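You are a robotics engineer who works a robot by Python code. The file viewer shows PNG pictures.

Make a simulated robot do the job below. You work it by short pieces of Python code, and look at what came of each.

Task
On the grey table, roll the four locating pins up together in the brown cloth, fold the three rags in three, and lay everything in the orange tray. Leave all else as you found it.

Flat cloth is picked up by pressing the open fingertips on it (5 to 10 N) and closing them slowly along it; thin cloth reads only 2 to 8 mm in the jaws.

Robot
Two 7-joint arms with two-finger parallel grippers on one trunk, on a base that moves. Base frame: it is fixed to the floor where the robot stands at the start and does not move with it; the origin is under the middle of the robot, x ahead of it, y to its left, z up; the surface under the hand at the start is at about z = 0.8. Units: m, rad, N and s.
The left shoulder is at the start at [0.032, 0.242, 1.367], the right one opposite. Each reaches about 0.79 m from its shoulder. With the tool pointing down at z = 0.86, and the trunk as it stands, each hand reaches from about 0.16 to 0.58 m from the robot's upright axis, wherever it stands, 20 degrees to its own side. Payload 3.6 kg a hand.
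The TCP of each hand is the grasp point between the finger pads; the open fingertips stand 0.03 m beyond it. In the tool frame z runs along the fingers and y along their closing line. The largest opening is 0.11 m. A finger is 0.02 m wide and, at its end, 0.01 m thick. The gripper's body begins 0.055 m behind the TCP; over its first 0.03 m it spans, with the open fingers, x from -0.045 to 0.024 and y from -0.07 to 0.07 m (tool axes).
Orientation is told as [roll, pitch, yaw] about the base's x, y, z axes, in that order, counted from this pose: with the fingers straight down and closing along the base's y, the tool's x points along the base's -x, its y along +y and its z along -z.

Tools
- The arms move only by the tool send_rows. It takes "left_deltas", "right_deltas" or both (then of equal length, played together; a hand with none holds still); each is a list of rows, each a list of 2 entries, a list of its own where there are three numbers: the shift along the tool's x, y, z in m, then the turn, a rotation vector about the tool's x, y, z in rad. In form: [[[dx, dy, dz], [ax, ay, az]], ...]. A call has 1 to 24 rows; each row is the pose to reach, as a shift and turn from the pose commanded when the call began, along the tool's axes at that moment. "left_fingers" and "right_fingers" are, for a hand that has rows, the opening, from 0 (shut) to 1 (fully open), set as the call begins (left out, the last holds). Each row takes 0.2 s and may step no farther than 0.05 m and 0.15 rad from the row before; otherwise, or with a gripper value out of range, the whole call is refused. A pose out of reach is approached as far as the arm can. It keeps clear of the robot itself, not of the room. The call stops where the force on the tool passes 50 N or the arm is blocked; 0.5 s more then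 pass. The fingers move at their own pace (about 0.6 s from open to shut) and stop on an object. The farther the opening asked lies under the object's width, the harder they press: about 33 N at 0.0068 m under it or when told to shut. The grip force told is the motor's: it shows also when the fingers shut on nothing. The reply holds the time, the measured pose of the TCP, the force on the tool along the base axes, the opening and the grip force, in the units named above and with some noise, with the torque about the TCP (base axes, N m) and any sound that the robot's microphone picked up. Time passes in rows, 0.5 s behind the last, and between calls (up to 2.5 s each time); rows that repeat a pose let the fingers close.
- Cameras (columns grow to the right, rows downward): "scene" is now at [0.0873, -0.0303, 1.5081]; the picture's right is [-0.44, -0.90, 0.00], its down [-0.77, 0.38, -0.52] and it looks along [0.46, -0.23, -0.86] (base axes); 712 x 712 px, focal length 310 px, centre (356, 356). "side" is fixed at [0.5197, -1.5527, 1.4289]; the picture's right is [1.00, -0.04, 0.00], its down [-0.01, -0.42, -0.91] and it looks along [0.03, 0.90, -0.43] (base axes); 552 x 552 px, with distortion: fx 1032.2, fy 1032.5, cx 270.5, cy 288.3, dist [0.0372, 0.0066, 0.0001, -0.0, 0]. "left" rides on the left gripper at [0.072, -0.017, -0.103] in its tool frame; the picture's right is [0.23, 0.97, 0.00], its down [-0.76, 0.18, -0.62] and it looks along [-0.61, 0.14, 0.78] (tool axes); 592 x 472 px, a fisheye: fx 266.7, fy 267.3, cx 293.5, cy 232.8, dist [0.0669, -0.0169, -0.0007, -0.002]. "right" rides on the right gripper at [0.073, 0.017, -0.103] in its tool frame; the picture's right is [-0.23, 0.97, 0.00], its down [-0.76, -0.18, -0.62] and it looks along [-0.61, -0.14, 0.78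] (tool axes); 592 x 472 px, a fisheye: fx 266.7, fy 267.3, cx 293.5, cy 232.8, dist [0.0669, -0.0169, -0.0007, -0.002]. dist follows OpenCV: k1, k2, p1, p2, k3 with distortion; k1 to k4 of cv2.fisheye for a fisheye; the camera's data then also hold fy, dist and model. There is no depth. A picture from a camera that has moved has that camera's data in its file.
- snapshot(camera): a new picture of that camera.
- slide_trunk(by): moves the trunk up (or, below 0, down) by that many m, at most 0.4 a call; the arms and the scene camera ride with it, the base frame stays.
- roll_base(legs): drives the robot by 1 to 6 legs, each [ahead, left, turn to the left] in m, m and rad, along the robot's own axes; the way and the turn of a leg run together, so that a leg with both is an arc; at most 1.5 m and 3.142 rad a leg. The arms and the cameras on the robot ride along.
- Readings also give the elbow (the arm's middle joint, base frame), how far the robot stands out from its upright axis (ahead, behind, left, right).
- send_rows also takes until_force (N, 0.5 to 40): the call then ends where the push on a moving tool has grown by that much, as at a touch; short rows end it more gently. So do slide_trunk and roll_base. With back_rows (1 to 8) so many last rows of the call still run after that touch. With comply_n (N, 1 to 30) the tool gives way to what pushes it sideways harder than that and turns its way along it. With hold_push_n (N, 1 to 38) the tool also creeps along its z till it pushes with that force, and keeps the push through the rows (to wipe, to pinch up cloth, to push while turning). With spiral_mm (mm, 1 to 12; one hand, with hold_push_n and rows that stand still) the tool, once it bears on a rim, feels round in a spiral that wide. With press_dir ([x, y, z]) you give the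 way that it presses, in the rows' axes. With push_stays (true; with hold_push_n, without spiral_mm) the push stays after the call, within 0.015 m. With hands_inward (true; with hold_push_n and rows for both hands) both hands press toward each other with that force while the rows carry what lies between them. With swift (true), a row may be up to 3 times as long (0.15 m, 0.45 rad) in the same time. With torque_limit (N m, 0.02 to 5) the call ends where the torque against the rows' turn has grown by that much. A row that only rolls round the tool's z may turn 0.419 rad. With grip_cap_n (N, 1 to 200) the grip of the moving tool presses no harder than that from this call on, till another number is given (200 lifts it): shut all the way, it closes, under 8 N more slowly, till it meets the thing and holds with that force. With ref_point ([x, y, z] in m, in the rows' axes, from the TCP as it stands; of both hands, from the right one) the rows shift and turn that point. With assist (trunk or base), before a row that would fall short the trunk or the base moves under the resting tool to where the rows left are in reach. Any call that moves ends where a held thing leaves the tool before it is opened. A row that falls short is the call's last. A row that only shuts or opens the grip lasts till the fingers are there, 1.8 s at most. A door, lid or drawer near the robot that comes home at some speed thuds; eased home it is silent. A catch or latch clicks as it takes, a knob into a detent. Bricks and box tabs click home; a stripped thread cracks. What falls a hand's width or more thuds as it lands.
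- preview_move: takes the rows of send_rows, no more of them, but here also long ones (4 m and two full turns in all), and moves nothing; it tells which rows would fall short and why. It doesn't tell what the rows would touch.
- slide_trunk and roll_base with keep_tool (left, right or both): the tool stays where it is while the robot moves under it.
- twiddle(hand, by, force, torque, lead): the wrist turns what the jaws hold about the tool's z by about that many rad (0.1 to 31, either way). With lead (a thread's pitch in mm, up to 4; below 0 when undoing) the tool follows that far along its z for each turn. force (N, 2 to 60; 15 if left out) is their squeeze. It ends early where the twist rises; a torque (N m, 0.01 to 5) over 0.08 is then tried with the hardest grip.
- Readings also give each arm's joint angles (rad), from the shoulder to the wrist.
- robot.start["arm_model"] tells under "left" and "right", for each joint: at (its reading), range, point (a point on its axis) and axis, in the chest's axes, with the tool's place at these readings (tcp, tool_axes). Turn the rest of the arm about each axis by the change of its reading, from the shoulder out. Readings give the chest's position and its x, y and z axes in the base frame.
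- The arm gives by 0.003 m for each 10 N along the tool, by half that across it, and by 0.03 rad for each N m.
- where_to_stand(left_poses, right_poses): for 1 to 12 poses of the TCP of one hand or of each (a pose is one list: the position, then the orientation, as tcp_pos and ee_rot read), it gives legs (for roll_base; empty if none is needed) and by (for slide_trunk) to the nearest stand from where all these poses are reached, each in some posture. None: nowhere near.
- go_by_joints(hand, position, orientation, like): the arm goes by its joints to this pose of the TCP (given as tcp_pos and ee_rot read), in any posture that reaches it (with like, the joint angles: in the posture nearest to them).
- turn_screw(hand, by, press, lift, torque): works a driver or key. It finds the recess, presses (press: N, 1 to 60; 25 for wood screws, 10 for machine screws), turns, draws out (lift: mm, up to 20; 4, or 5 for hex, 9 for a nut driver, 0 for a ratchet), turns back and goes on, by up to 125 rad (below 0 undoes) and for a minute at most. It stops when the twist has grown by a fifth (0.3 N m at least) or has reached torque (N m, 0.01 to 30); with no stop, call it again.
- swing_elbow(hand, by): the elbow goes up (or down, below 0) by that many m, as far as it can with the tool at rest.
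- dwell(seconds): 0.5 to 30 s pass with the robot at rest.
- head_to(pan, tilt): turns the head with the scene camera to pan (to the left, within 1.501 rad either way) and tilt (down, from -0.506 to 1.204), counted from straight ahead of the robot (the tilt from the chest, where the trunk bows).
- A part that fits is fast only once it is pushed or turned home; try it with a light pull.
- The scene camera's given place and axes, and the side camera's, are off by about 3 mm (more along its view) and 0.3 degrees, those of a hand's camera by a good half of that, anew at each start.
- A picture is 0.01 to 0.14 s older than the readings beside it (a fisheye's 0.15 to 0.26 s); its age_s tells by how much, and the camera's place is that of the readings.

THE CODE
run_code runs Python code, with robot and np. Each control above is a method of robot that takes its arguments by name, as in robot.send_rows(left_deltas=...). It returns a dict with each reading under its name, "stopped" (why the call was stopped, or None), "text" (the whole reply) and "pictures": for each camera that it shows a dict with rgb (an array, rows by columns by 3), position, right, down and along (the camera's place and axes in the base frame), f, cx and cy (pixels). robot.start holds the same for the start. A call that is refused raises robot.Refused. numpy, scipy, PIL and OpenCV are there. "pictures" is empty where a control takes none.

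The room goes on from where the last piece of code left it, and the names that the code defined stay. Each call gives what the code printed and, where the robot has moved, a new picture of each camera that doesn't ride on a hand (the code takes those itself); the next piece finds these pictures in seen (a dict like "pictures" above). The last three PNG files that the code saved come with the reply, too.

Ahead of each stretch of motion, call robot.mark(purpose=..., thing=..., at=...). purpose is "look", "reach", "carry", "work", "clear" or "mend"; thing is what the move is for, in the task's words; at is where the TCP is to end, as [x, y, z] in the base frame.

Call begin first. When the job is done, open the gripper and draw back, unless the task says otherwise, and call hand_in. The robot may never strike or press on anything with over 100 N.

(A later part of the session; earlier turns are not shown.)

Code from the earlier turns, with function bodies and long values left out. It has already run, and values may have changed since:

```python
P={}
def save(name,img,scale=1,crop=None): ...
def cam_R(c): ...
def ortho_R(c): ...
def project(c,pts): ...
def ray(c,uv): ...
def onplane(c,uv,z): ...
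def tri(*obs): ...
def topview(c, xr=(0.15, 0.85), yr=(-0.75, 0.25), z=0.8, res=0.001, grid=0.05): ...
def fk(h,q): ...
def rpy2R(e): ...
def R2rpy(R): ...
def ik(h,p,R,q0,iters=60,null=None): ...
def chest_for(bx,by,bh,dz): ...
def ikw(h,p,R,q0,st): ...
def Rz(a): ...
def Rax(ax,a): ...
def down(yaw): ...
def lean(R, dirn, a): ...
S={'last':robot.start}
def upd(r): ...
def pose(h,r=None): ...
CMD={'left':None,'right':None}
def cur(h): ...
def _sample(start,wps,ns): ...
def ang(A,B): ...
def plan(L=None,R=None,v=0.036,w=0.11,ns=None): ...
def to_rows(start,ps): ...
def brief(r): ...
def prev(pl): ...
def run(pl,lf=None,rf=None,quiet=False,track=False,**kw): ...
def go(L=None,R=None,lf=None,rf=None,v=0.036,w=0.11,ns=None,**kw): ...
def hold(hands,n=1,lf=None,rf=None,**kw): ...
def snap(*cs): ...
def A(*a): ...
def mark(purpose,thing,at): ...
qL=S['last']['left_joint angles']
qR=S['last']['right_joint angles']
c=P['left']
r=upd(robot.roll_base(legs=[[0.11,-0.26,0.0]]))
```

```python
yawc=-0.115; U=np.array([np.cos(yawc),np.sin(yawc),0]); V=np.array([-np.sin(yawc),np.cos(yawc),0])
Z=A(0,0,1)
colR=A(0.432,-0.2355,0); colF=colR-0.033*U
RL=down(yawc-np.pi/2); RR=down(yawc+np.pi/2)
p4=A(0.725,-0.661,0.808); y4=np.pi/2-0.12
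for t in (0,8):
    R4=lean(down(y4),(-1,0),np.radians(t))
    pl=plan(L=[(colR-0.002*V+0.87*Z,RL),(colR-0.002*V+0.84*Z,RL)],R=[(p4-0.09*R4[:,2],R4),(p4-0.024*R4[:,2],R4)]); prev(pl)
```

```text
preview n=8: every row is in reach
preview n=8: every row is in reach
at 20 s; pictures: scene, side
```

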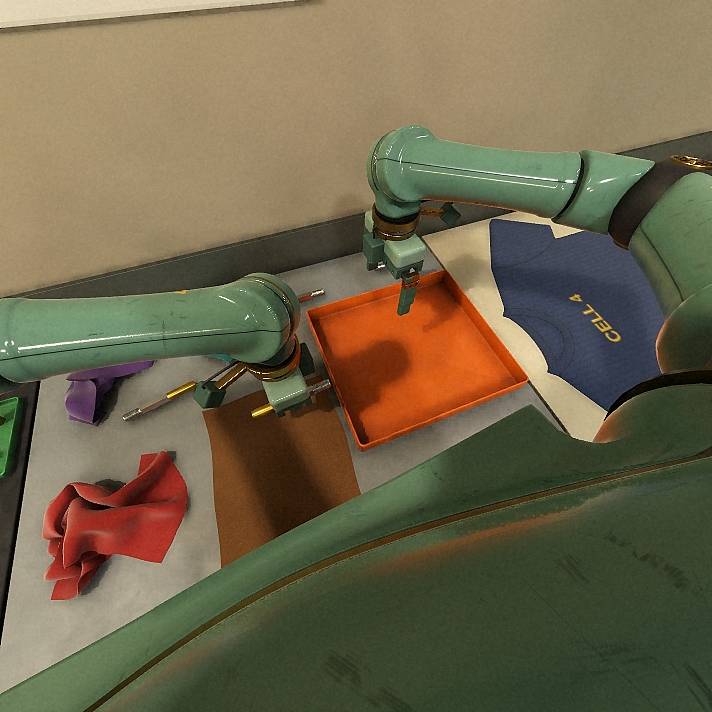

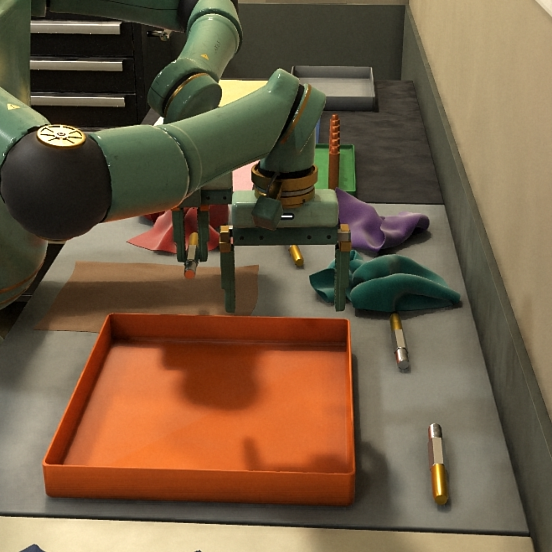

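```python
mark('carry','locating pin',colR+0.834*Z)
R4=down(y4)
r=go(L=[(colR-0.002*V+0.865*Z,RL),(colR-0.002*V+0.839*Z,RL)],R=[(p4+A(-0.025,0.02,0.11),R4),(p4+0.085*Z,R4)],rf=0.04,ns=[6,3])
r=go(L=[(colR-0.002*V+0.830*Z,RL)],ns=[4],until_force=3)
snap('left','right')
save('a.png',topview(P['right'],(0.63,0.83),(-0.81,-0.51),z=0.808,res=0.0003,grid=0.02))
save('b.png',P['left'],2)
```

```text
t=22.8 stop=None
 l p=[0.4323, -0.2375, 0.8386] rpy=[ 0.    -0.002 -1.686] F=[-0.1  0.3 -1.7] w=0.0175 g=33.2 q=[ 1.37  0.28 -1.89  1.95  1.59 -1.59  0.57] el=[0.46 0.04 1.11]
 r p=[0.7251, -0.6616, 0.8926] rpy=[ 0.    -0.002  1.454] F=[ 0.  -0.2 -0.1] w=0.0400 g=0.0 q=[ 1.33  0.56 -1.16  0.65  1.76 -1.74 -0.87] el=[ 0.44 -0.65  1.13]
  left joints allow a turn about the tool's z of: [3.491, -2.443] | right joints allow a turn about the tool's z of: [3.84, -2.094] (wall 3s)
t=23.8 stop=None
 l p=[0.4319, -0.2375, 0.8304] rpy=[ 0.    -0.002 -1.686] F=[ 0.3  0.3 -2. ] w=0.0175 g=33.3 q=[ 1.35  0.27 -1.9   1.94  1.57 -1.58  0.56] el=[0.46 0.04 1.1 ]
 r p=[0.7252, -0.6613, 0.8927] rpy=[0.    0.    1.454] F=[ 0.  -0.2  0.1] w=0.0400 g=0.0 q=[ 1.33  0.56 -1.17  0.65  1.76 -1.74 -0.87] el=[ 0.44 -0.65  1.13]
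  left joints allow a turn about the tool's z of: [3.491, -2.443] (wall 3s)
at 24 s; pictures: scene, side, a.png, b.png
```

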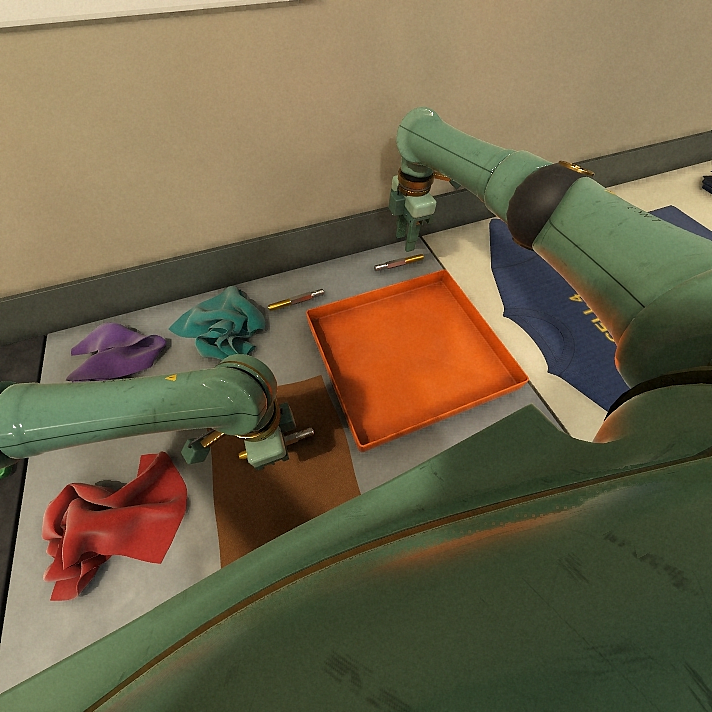

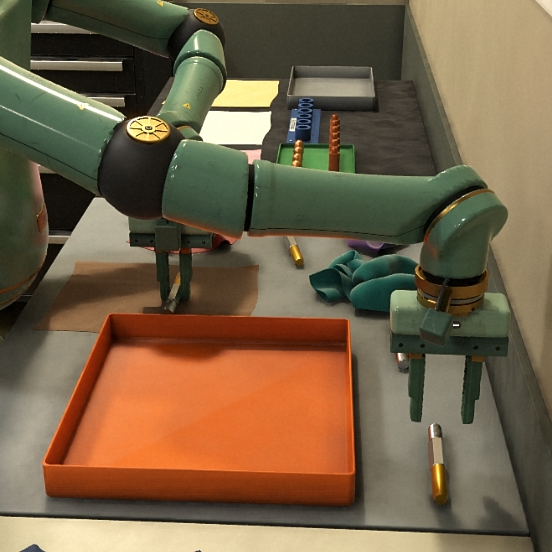

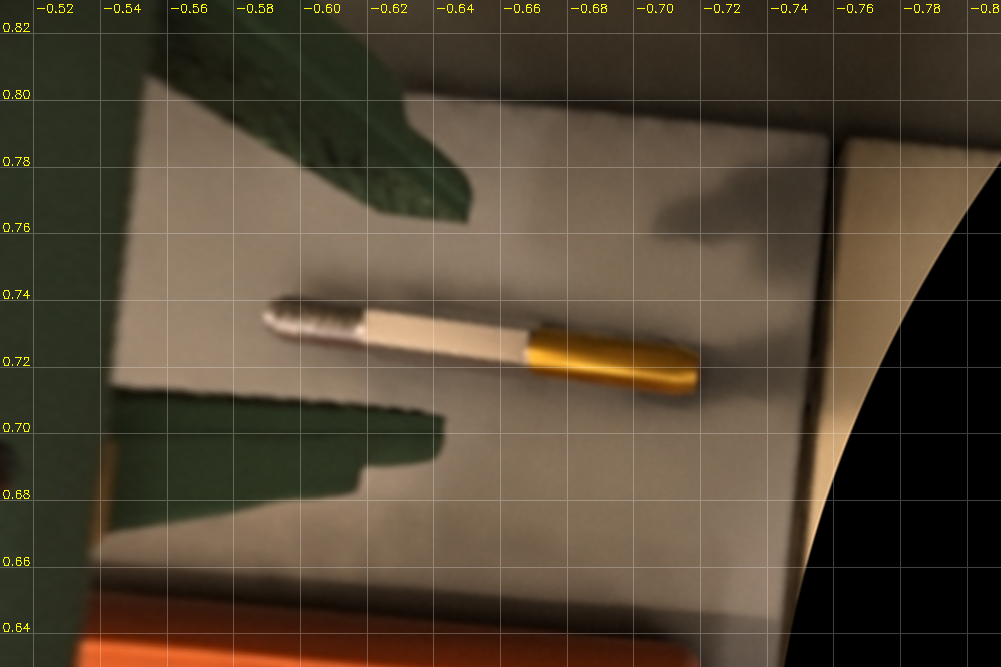

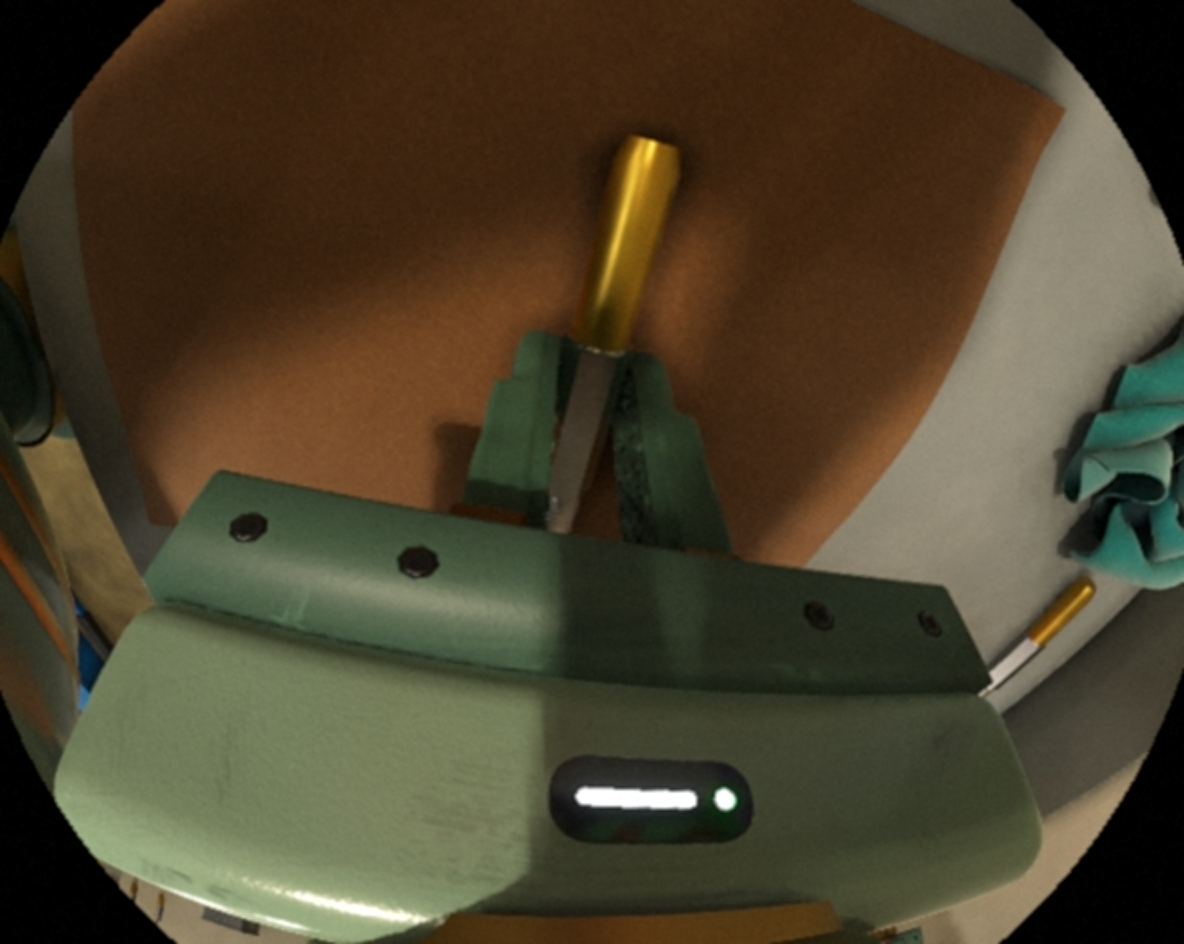

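```python
r=go(L=[(colR-0.002*V+0.822*Z,RL)],ns=[4],until_force=3)
zL=r['left_tcp_pos'][2]
mark('reach','locating pin',(0.727,-0.654,0.832))
p4=A(0.7275,-0.653,0.808); y4=np.pi/2-0.125; R4=down(y4)
if r['stopped']:
    p,_=cur('left')
    r=go(L=[(p,RL),(p+0.0*Z,RL)],R=[(p4+0.06*Z,R4),(p4+0.032*Z,R4)],lf=0.026,ns=[2,3])
    r=go(R=[(p4+0.012*Z,R4)],ns=[7],until_force=3)
```

```text
t=24.7 stop=stopped in row 2 (left hand): the force on the tool changed by as much as was asked; the commanded pose now lies on the row's line, as far along as the tool got
 l p=[0.4317, -0.2375, 0.8301] rpy=[ 0.    -0.002 -1.686] F=[ 0.3  0.2 -1.5] w=0.0175 g=33.3 q=[ 1.35  0.27 -1.9   1.94  1.57 -1.58  0.56] el=[0.46 0.04 1.1 ]
 r p=[0.7252, -0.6613, 0.8927] rpy=[0.    0.    1.454] F=[ 0.  -0.1  0.1] w=0.0400 g=0.1 q=[ 1.33  0.56 -1.17  0.65  1.76 -1.74 -0.87] el=[ 0.44 -0.65  1.13]
  left joints allow a turn about the tool's z of: [3.491, -2.443] | stopped in row 2 (left hand): the force on the tool changed by as much as was asked; the commanded pose now lies on the row's line, as far along as the tool got (wall 6s)
t=26.2 stop=None
 l p=[0.4322, -0.2377, 0.83] rpy=[ 0.    -0.002 -1.686] F=[0.2 0.2 1.2] w=0.0255 g=0.1 q=[ 1.35  0.27 -1.89  1.94  1.57 -1.57  0.56] el=[0.46 0.04 1.1 ]
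 r p=[0.7273, -0.6531, 0.8398] rpy=[-0.002  0.     1.452] F=[ 0.  -0.1  0.1] w=0.0400 g=0.1 q=[ 1.3   0.4  -1.16  0.34  1.68 -1.57 -1.08] el=[ 0.45 -0.6   1.11]
  left joints allow a turn about the tool's z of: [3.491, -2.443] | right joints allow a turn about the tool's z of: [4.189, -1.92] (wall 8s)
t=27.4 stop=None
 l p=[0.4323, -0.2377, 0.83] rpy=[ 0.    -0.002 -1.686] F=[0.3 0.6 1.9] w=0.0255 g=0.1 q=[ 1.35  0.27 -1.9   1.93  1.57 -1.57  0.56] el=[0.46 0.04 1.1 ]
 r p=[0.7251, -0.6527, 0.8284] rpy=[-0.002 -0.002  1.452] F=[ 0.1 -0.2  0.2] w=0.0400 g=0.1 q=[ 1.3   0.34 -1.08  0.22  1.6  -1.52 -1.17] el=[ 0.46 -0.58  1.11]
  right hand out of reach, approached as far as the arm can: row 5 (row 5: the arm is stretched; short by 0.005 m and 0.0 rad) | right joints allow a turn about the tool's z of: [4.189, -1.92] (wall 7s)
at 27 s; pictures: scene, side
```

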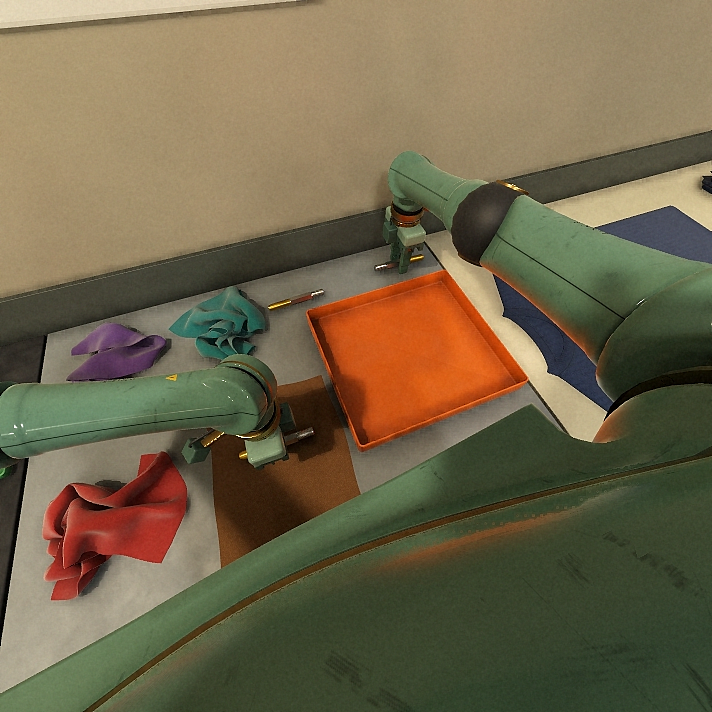

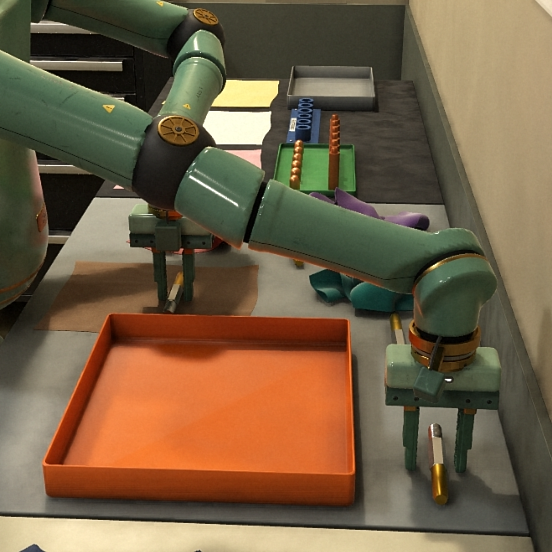

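```python
snap('side','right')
for uv in [(411,470),(460,472)]:
    o,d=ray(P['side'],uv); print(o+d*(-0.663-o[1])/d[1])
mark('reach','locating pin',(0.605,-0.072,0.831))
CMD['right']=None
pr=cur('right'); pL=cur('left')[0]
p2=A(0.605,-0.072,0.808); y2=-np.pi/2+0.115; R2=down(y2)
pl=plan(L=[(pL+0.03*Z,RL),(A(0.52,-0.16,0.90),down(-1.57)),(p2+0.08*Z,R2)],R=[pr,pr,pr],ns=[3,3,3])
r=run(pl,rf=0.0)
snap('left','right')
save('a.png',topview(P['left'],(0.4,0.7),(-0.33,0.05),z=0.808,res=0.0004,grid=0.02))
save('b.png',P['right'],2)
```

```text
[ 0.697 -0.663  0.799]
[ 0.749 -0.663  0.796]
t=30.1 stop=None
 l p=[0.6049, -0.0725, 0.8882] rpy=[ 0.002  0.    -1.454] F=[0.1 0.2 0.2] w=0.0255 g=0.0 q=[ 1.49  0.65 -1.73  1.64  1.84 -1.56  0.02] el=[0.43 0.15 1.16]
 r p=[0.7255, -0.6526, 0.8288] rpy=[-0.004  0.     1.453] F=[0.2 0.  0.2] w=0.0175 g=32.8 q=[ 1.3   0.34 -1.08  0.21  1.6  -1.52 -1.17] el=[ 0.46 -0.58  1.11]
  left joints allow a turn about the tool's z of: [2.967, -3.316] | right joints allow a turn about the tool's z of: [4.189, -1.92] (wall 7s)
at 30 s; pictures: scene, side, a.png, b.png
```

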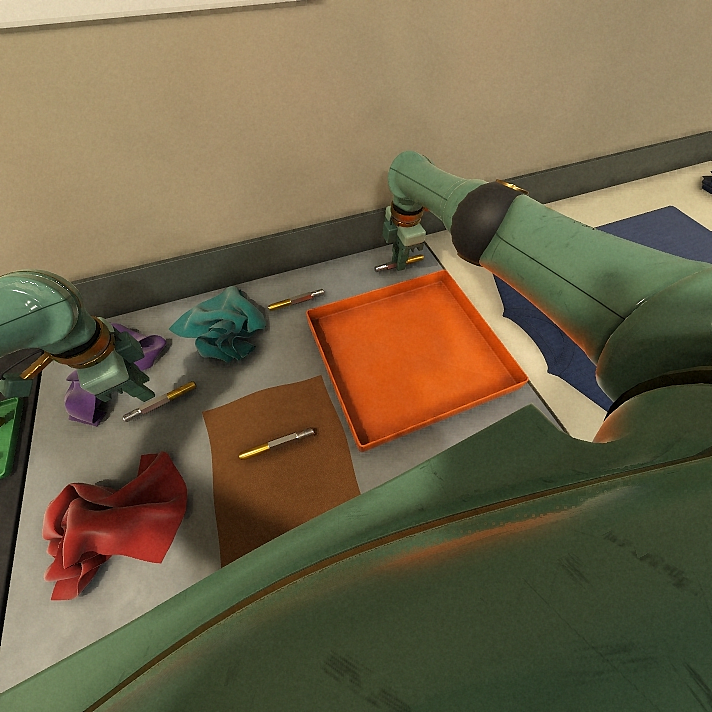

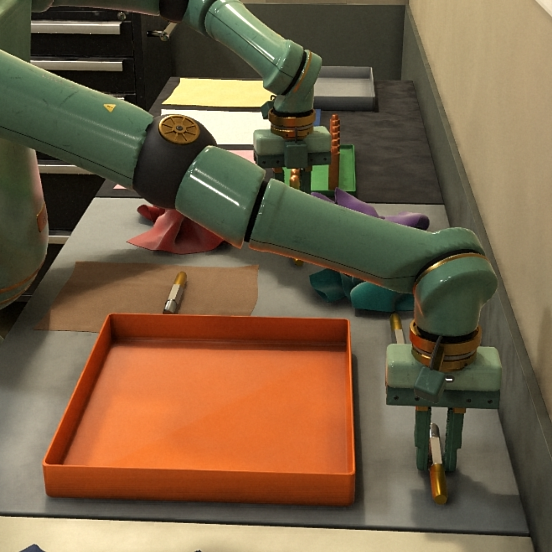

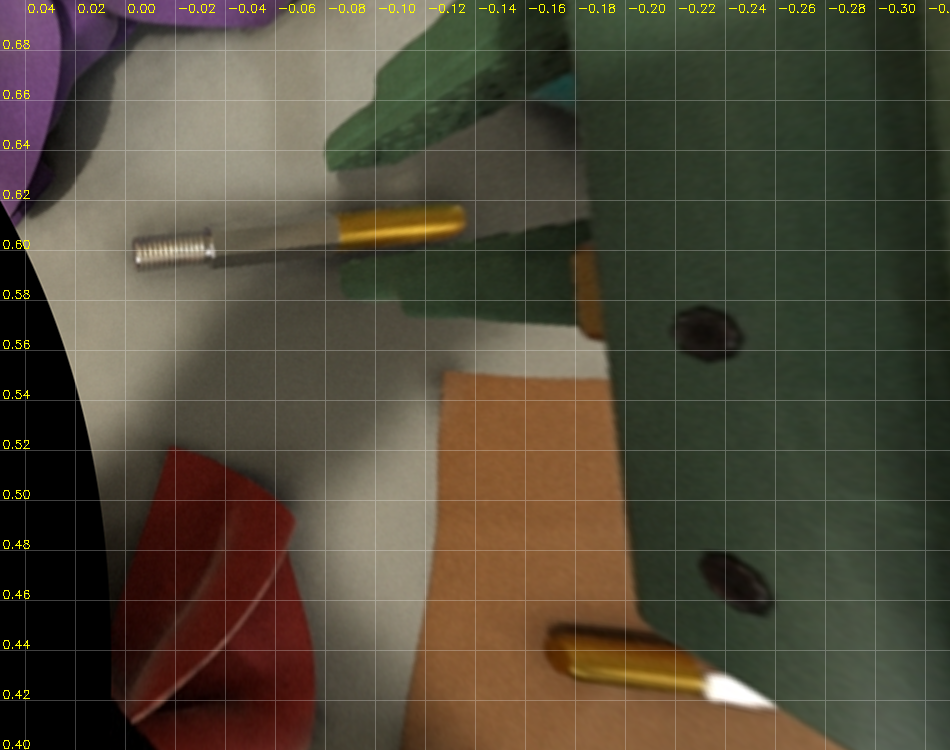

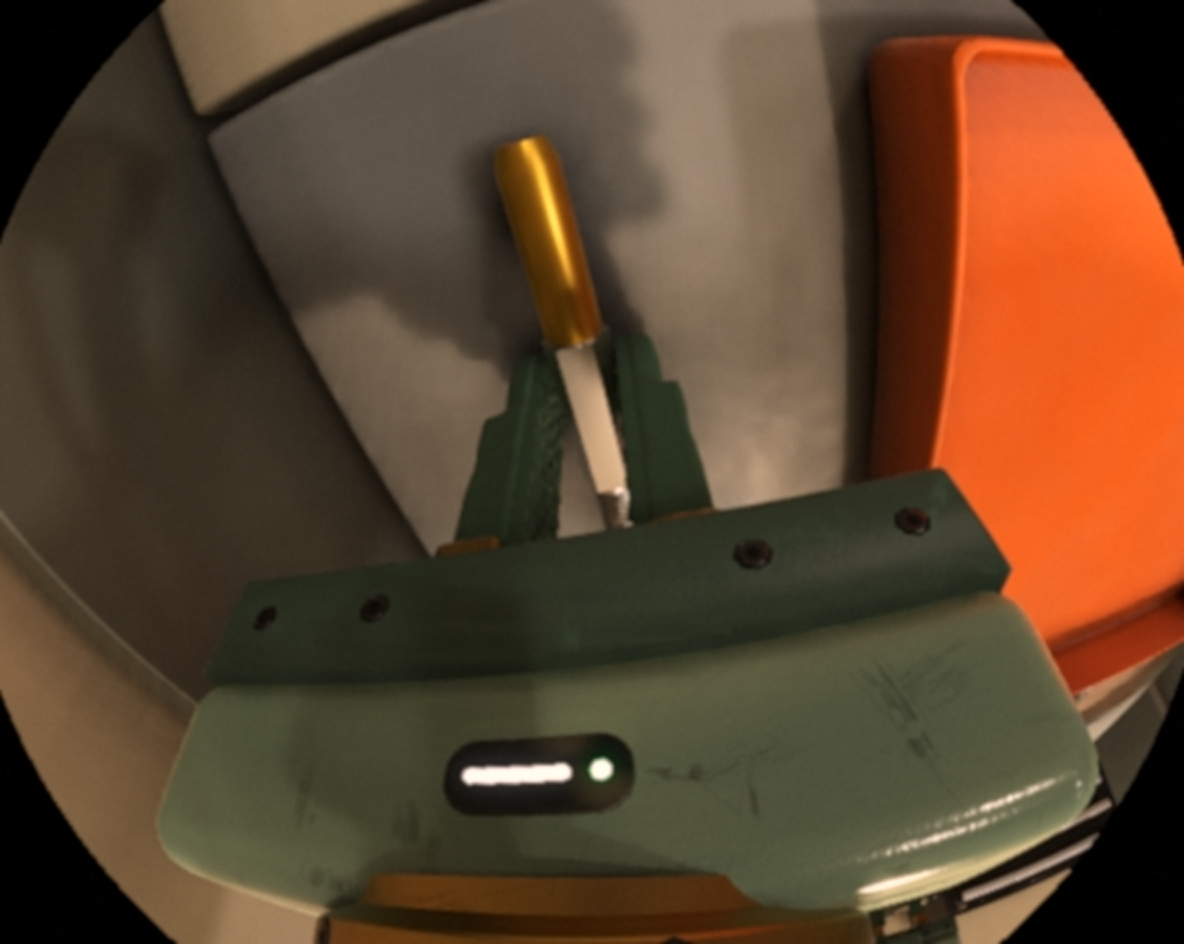

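```python
mark('carry','locating pin',colF+0.83*Z)
p2=A(0.6052,-0.067,0.808); R2=down(-np.pi/2+0.102)
pr=cur('right')[0]
pl=plan(L=[(p2+0.065*Z,R2),(p2+0.04*Z,R2),(p2+0.028*Z,R2),(p2+0.0235*Z,R2)],
        R=[(pr+A(-0.012,0.005,0.055),R4),(A(0.58,-0.47,0.915),RR),(colF+A(0.012,-0.02,0.895),RR),(colF+0.86*Z,RR)])
prev(pl); r=run(pl,lf=0.036)
snap('left','right')
save('a.png',topview(P['right'],(0.35,0.5),(-0.33,-0.13),z=0.816,res=0.0002,grid=0.01))
save('b.png',P['right'],2); save('c.png',P['left'],2)
```

```text
preview n=19: every row is in reach
t=34.5 stop=None
 l p=[0.6055, -0.0672, 0.8317] rpy=[ 0.002  0.002 -1.47 ] F=[0.1 0.3 0. ] w=0.0355 g=0.0 q=[ 1.37  0.62 -1.73  1.53  1.73 -1.45 -0.08] el=[0.43 0.14 1.13]
 r p=[0.4009, -0.2309, 0.8586] rpy=[0.    0.007 1.454] F=[ 0.  -0.3 -1.6] w=0.0175 g=33.1 q=[ 1.13  0.14 -1.64  1.92  1.67 -2.    1.  ] el=[ 0.44 -0.52  1.05]
  left joints allow a turn about the tool's z of: [2.967, -3.142] | right joints allow a turn about the tool's z of: [1.92, -4.014] (wall 7s)
at 35 s; pictures: scene, side, a.png, b.png, c.png
```

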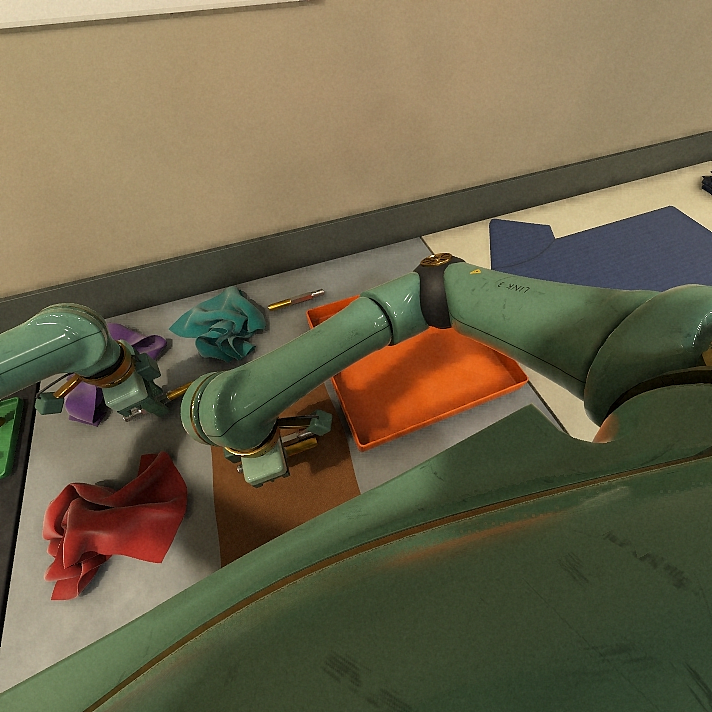

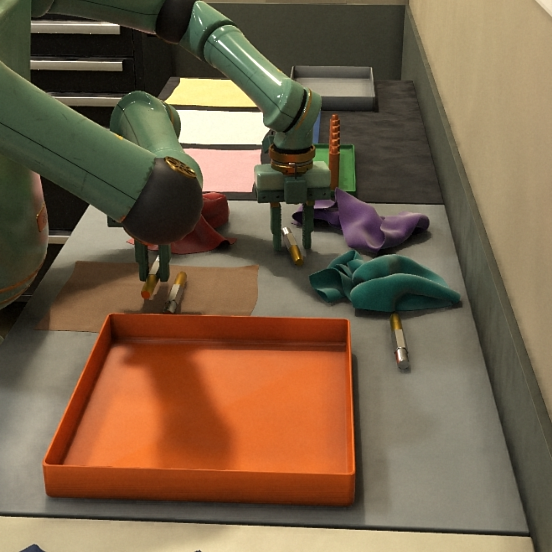

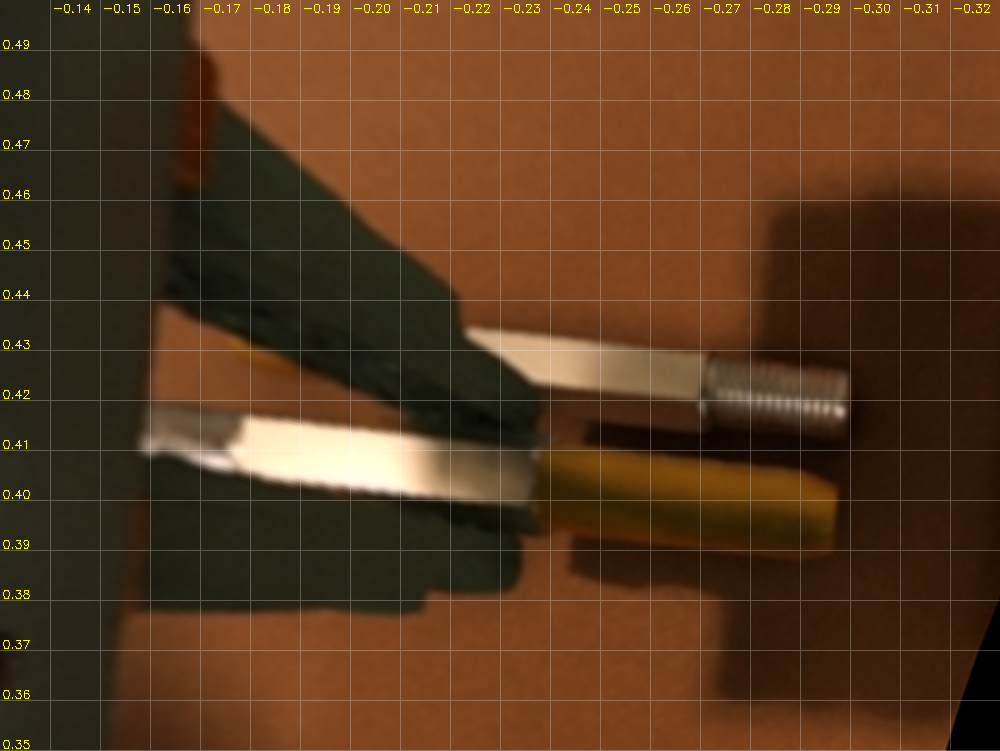

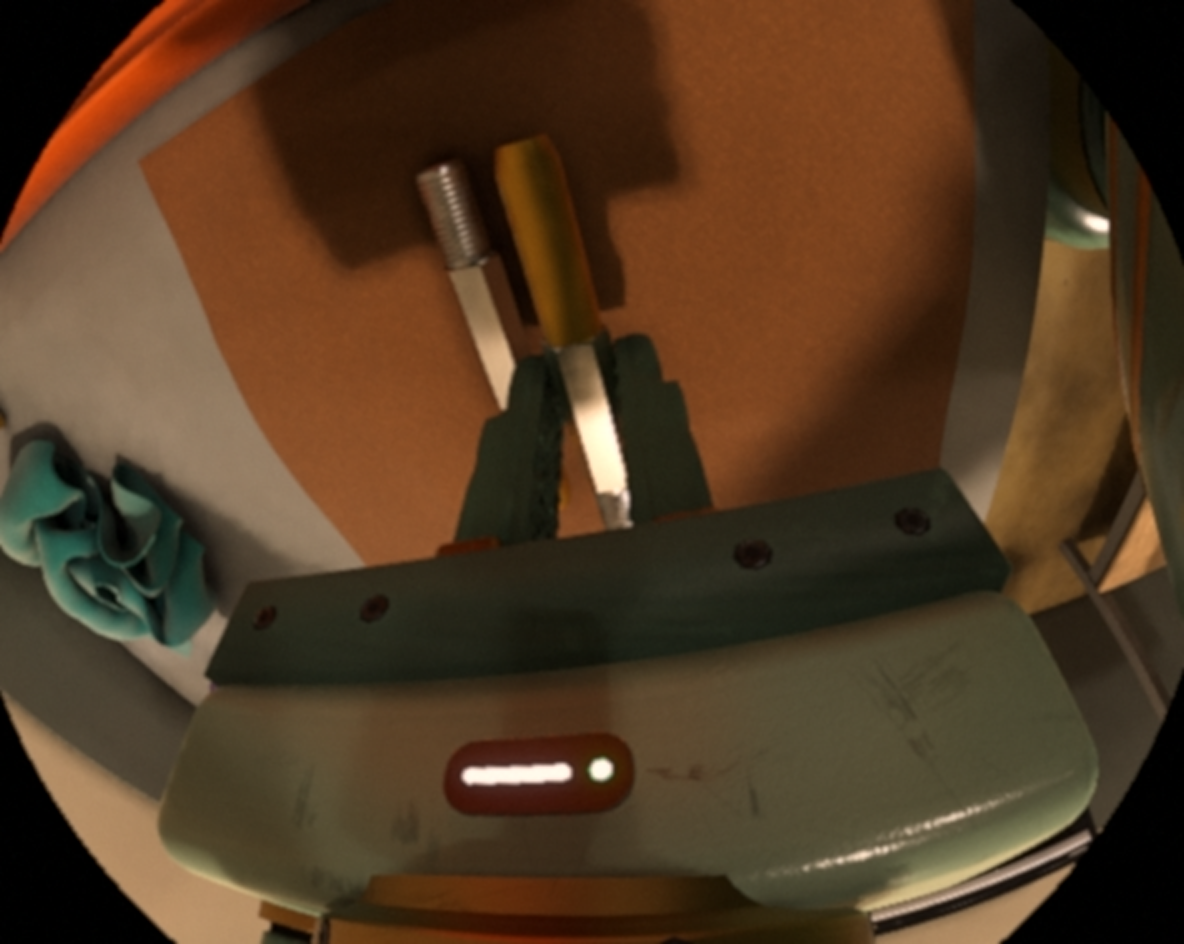

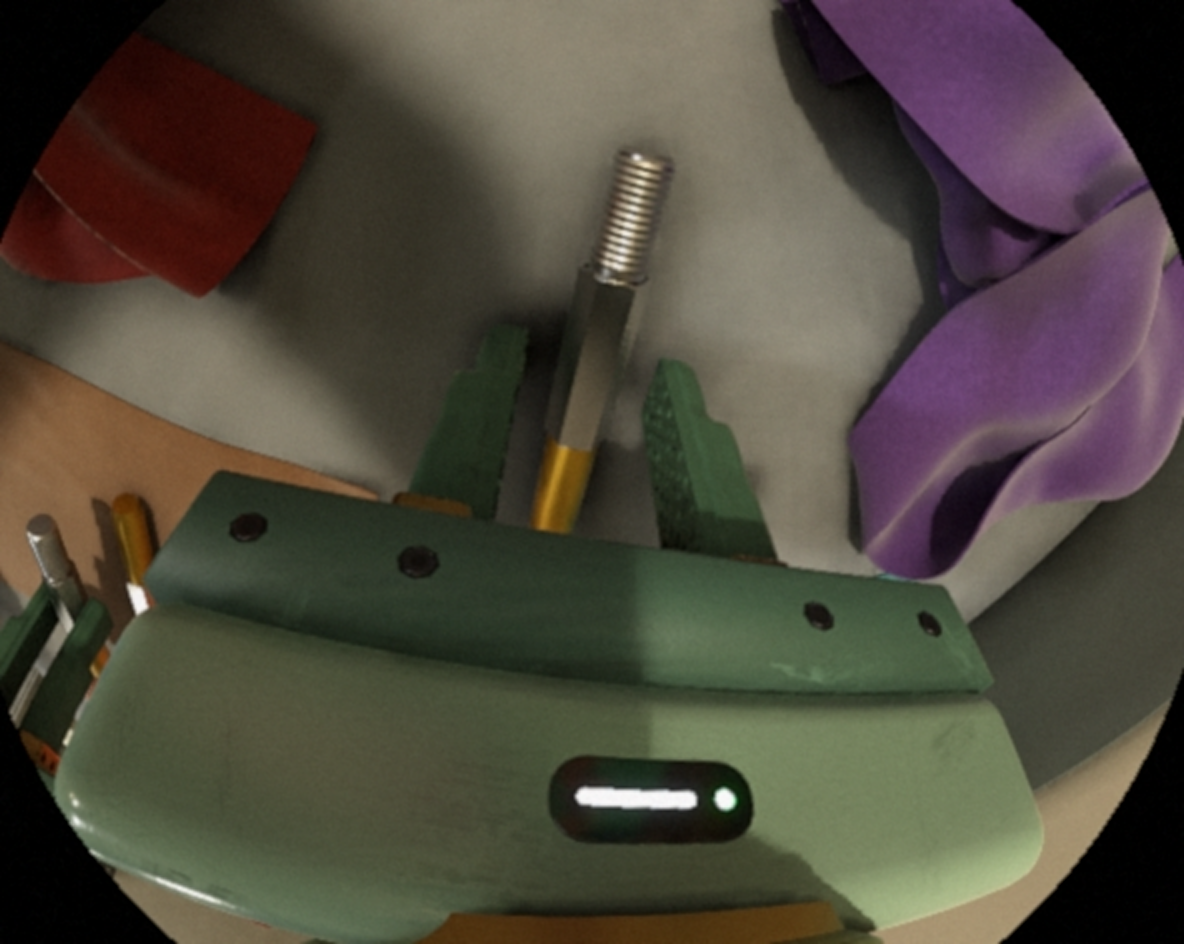

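```python
colF_R=A(0.396,-0.2320,0)
pL=cur('left')
r=go(L=[pL,pL],R=[(colF_R+0.85*Z,RR),(colF_R+0.836*Z,RR)],lf=0.0,ns=[2,3])
r=go(R=[(colF_R+0.822*Z,RR)],ns=[6],until_force=3)
snap('right'); save('b.png',P['right'],2)
```

```text
t=35.8 stop=None
 l p=[0.6052, -0.0667, 0.8315] rpy=[ 0.002  0.    -1.47 ] F=[0.4 0.1 0.8] w=0.0175 g=33.2 q=[ 1.37  0.62 -1.73  1.53  1.73 -1.45 -0.08] el=[0.43 0.14 1.13]
 r p=[0.3958, -0.2317, 0.8359] rpy=[-0.002 -0.002  1.452] F=[ 0.1 -0.3 -1.6] w=0.0175 g=33.1 q=[ 1.08  0.15 -1.66  1.9   1.58 -1.96  0.96] el=[ 0.43 -0.52  1.03]
  left joints allow a turn about the tool's z of: [2.967, -3.142] | right joints allow a turn about the tool's z of: [1.92, -3.84] (wall 2s)
t=37.2 stop=stopped in row 4 (right hand): the force on the tool changed by as much as was asked; the commanded pose now lies on the row's line, as far along as the tool got
 l p=[0.6048, -0.0668, 0.8313] rpy=[ 0.     0.002 -1.47 ] F=[-0.3  0.2  1.5] w=0.0175 g=33.0 q=[ 1.37  0.62 -1.73  1.53  1.73 -1.45 -0.08] el=[0.43 0.14 1.13]
 r p=[0.3959, -0.2318, 0.8313] rpy=[-0.002 -0.002  1.454] F=[ 0.1 -0.3 -1.1] w=0.0175 g=33.2 q=[ 1.07  0.15 -1.66  1.89  1.56 -1.95  0.94] el=[ 0.43 -0.52  1.03]
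  right joints allow a turn about the tool's z of: [1.92, -3.84] | stopped in row 4 (right hand): the force on the tool changed by as much as was asked; the commanded pose now lies on the row's line, as far along as the tool got (wall 7s)
at 37 s; pictures: scene, side, b.png
```

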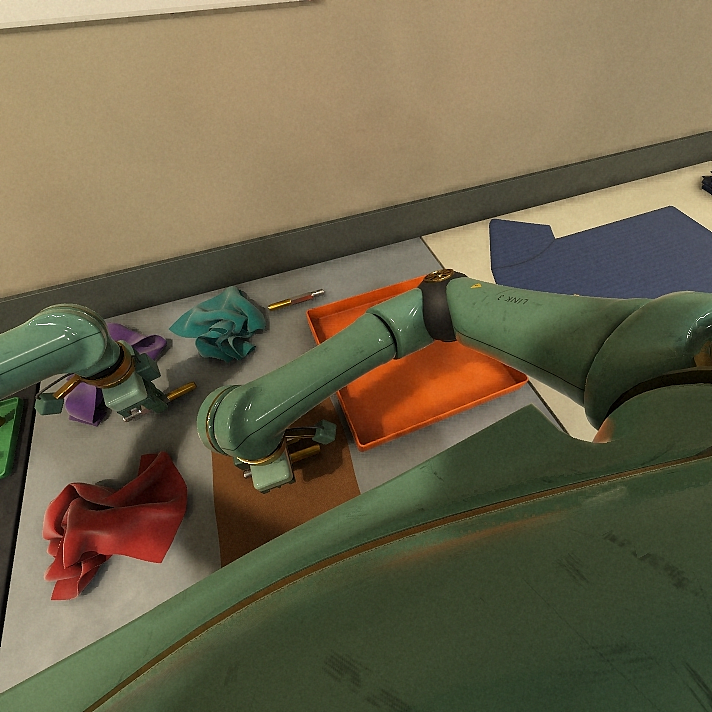

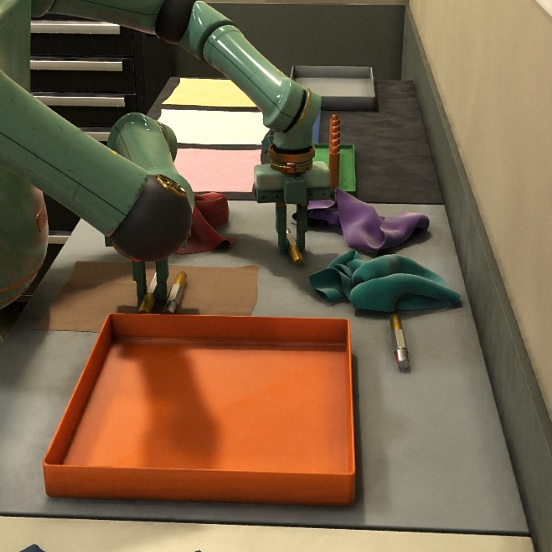

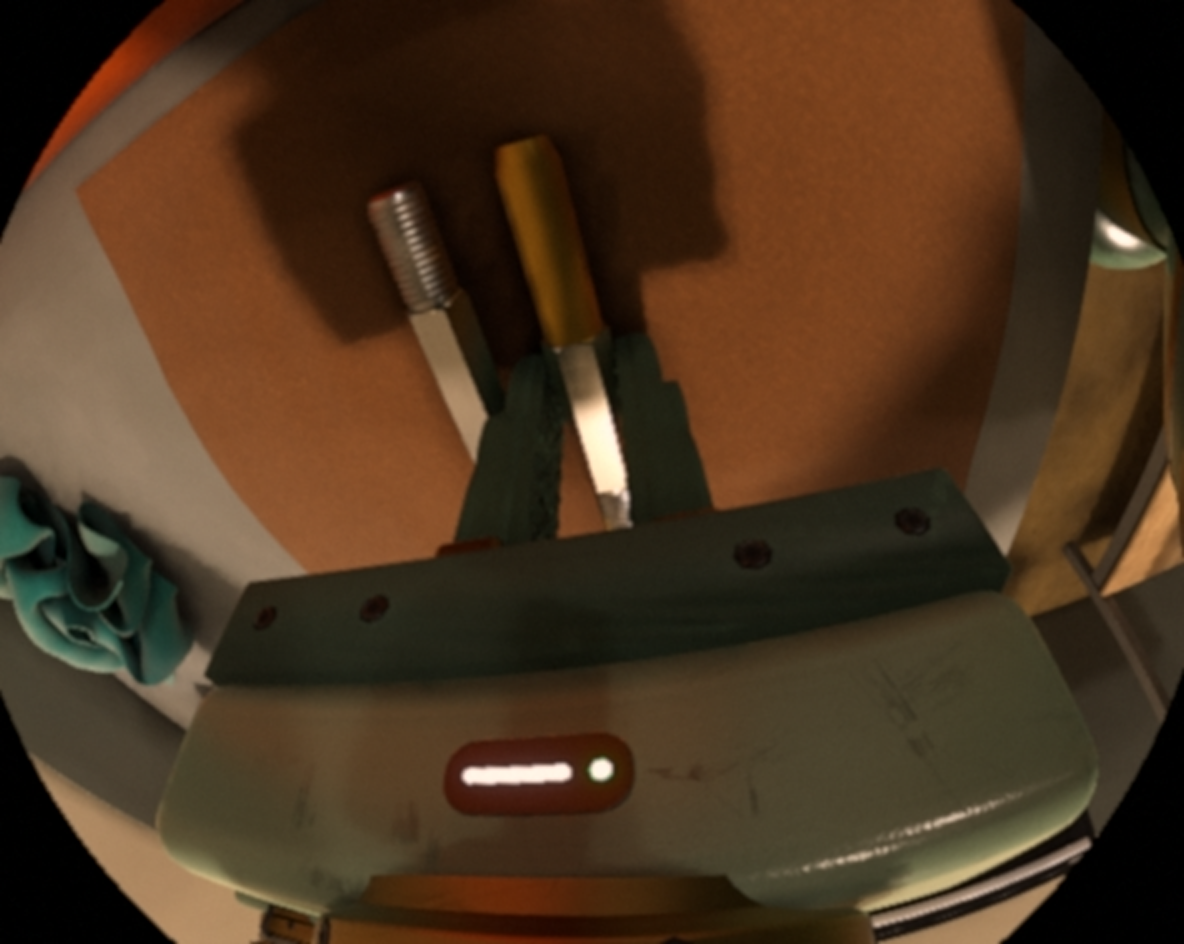

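```python
mark('carry','locating pin',colR+0.847*Z)
pL=cur('left'); pr=cur('right')
p3=A(0.7245,-0.383,0.808); R3=down(np.pi/2-0.06)
pl=plan(L=[pL,(pL[0]+0.01*Z,R2),(pL[0]+A(-0.02,-0.01,0.06),R2),(A(0.50,-0.17,0.89),down(-1.62)),(colR-0.0*V+0.865*Z,RL)],
        R=[pr,(pr[0]+0.035*Z,RR),(A(0.56,-0.33,0.915),RR),(p3+A(-0.02,0,0.10),R3),(p3+0.08*Z,R3)],ns=[2,2,4,4,3])
prev(pl); r=run(pl,rf=0.0235)
snap('left','right')
save('a.png',topview(P['left'],(0.36,0.5),(-0.33,-0.13),z=0.816,res=0.0002,grid=0.01))
save('b.png',topview(P['right'],(0.63,0.83),(-0.53,-0.23),z=0.808,res=0.0003,grid=0.02)); save('c.png',P['left'],2)
```

```text
preview n=18: every row is in reach
t=41.3 stop=None
 l p=[0.4318, -0.2351, 0.8646] rpy=[ 0.    -0.005 -1.684] F=[ 0.2  0.5 -1.5] w=0.0175 g=33.0 q=[ 1.42  0.29 -1.86  2.01  1.66 -1.62  0.6 ] el=[0.47 0.04 1.13]
 r p=[0.7254, -0.3827, 0.8866] rpy=[0.004 0.002 1.506] F=[ 0.  -0.2  0.3] w=0.0235 g=0.1 q=[ 1.32  0.12 -1.2   0.74  1.66 -1.82 -0.37] el=[ 0.47 -0.51  1.11]
  left joints allow a turn about the tool's z of: [3.491, -2.443] | right joints allow a turn about the tool's z of: [3.316, -2.618] (wall 11s)
at 41 s; pictures: scene, side, a.png, b.png, c.png
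```

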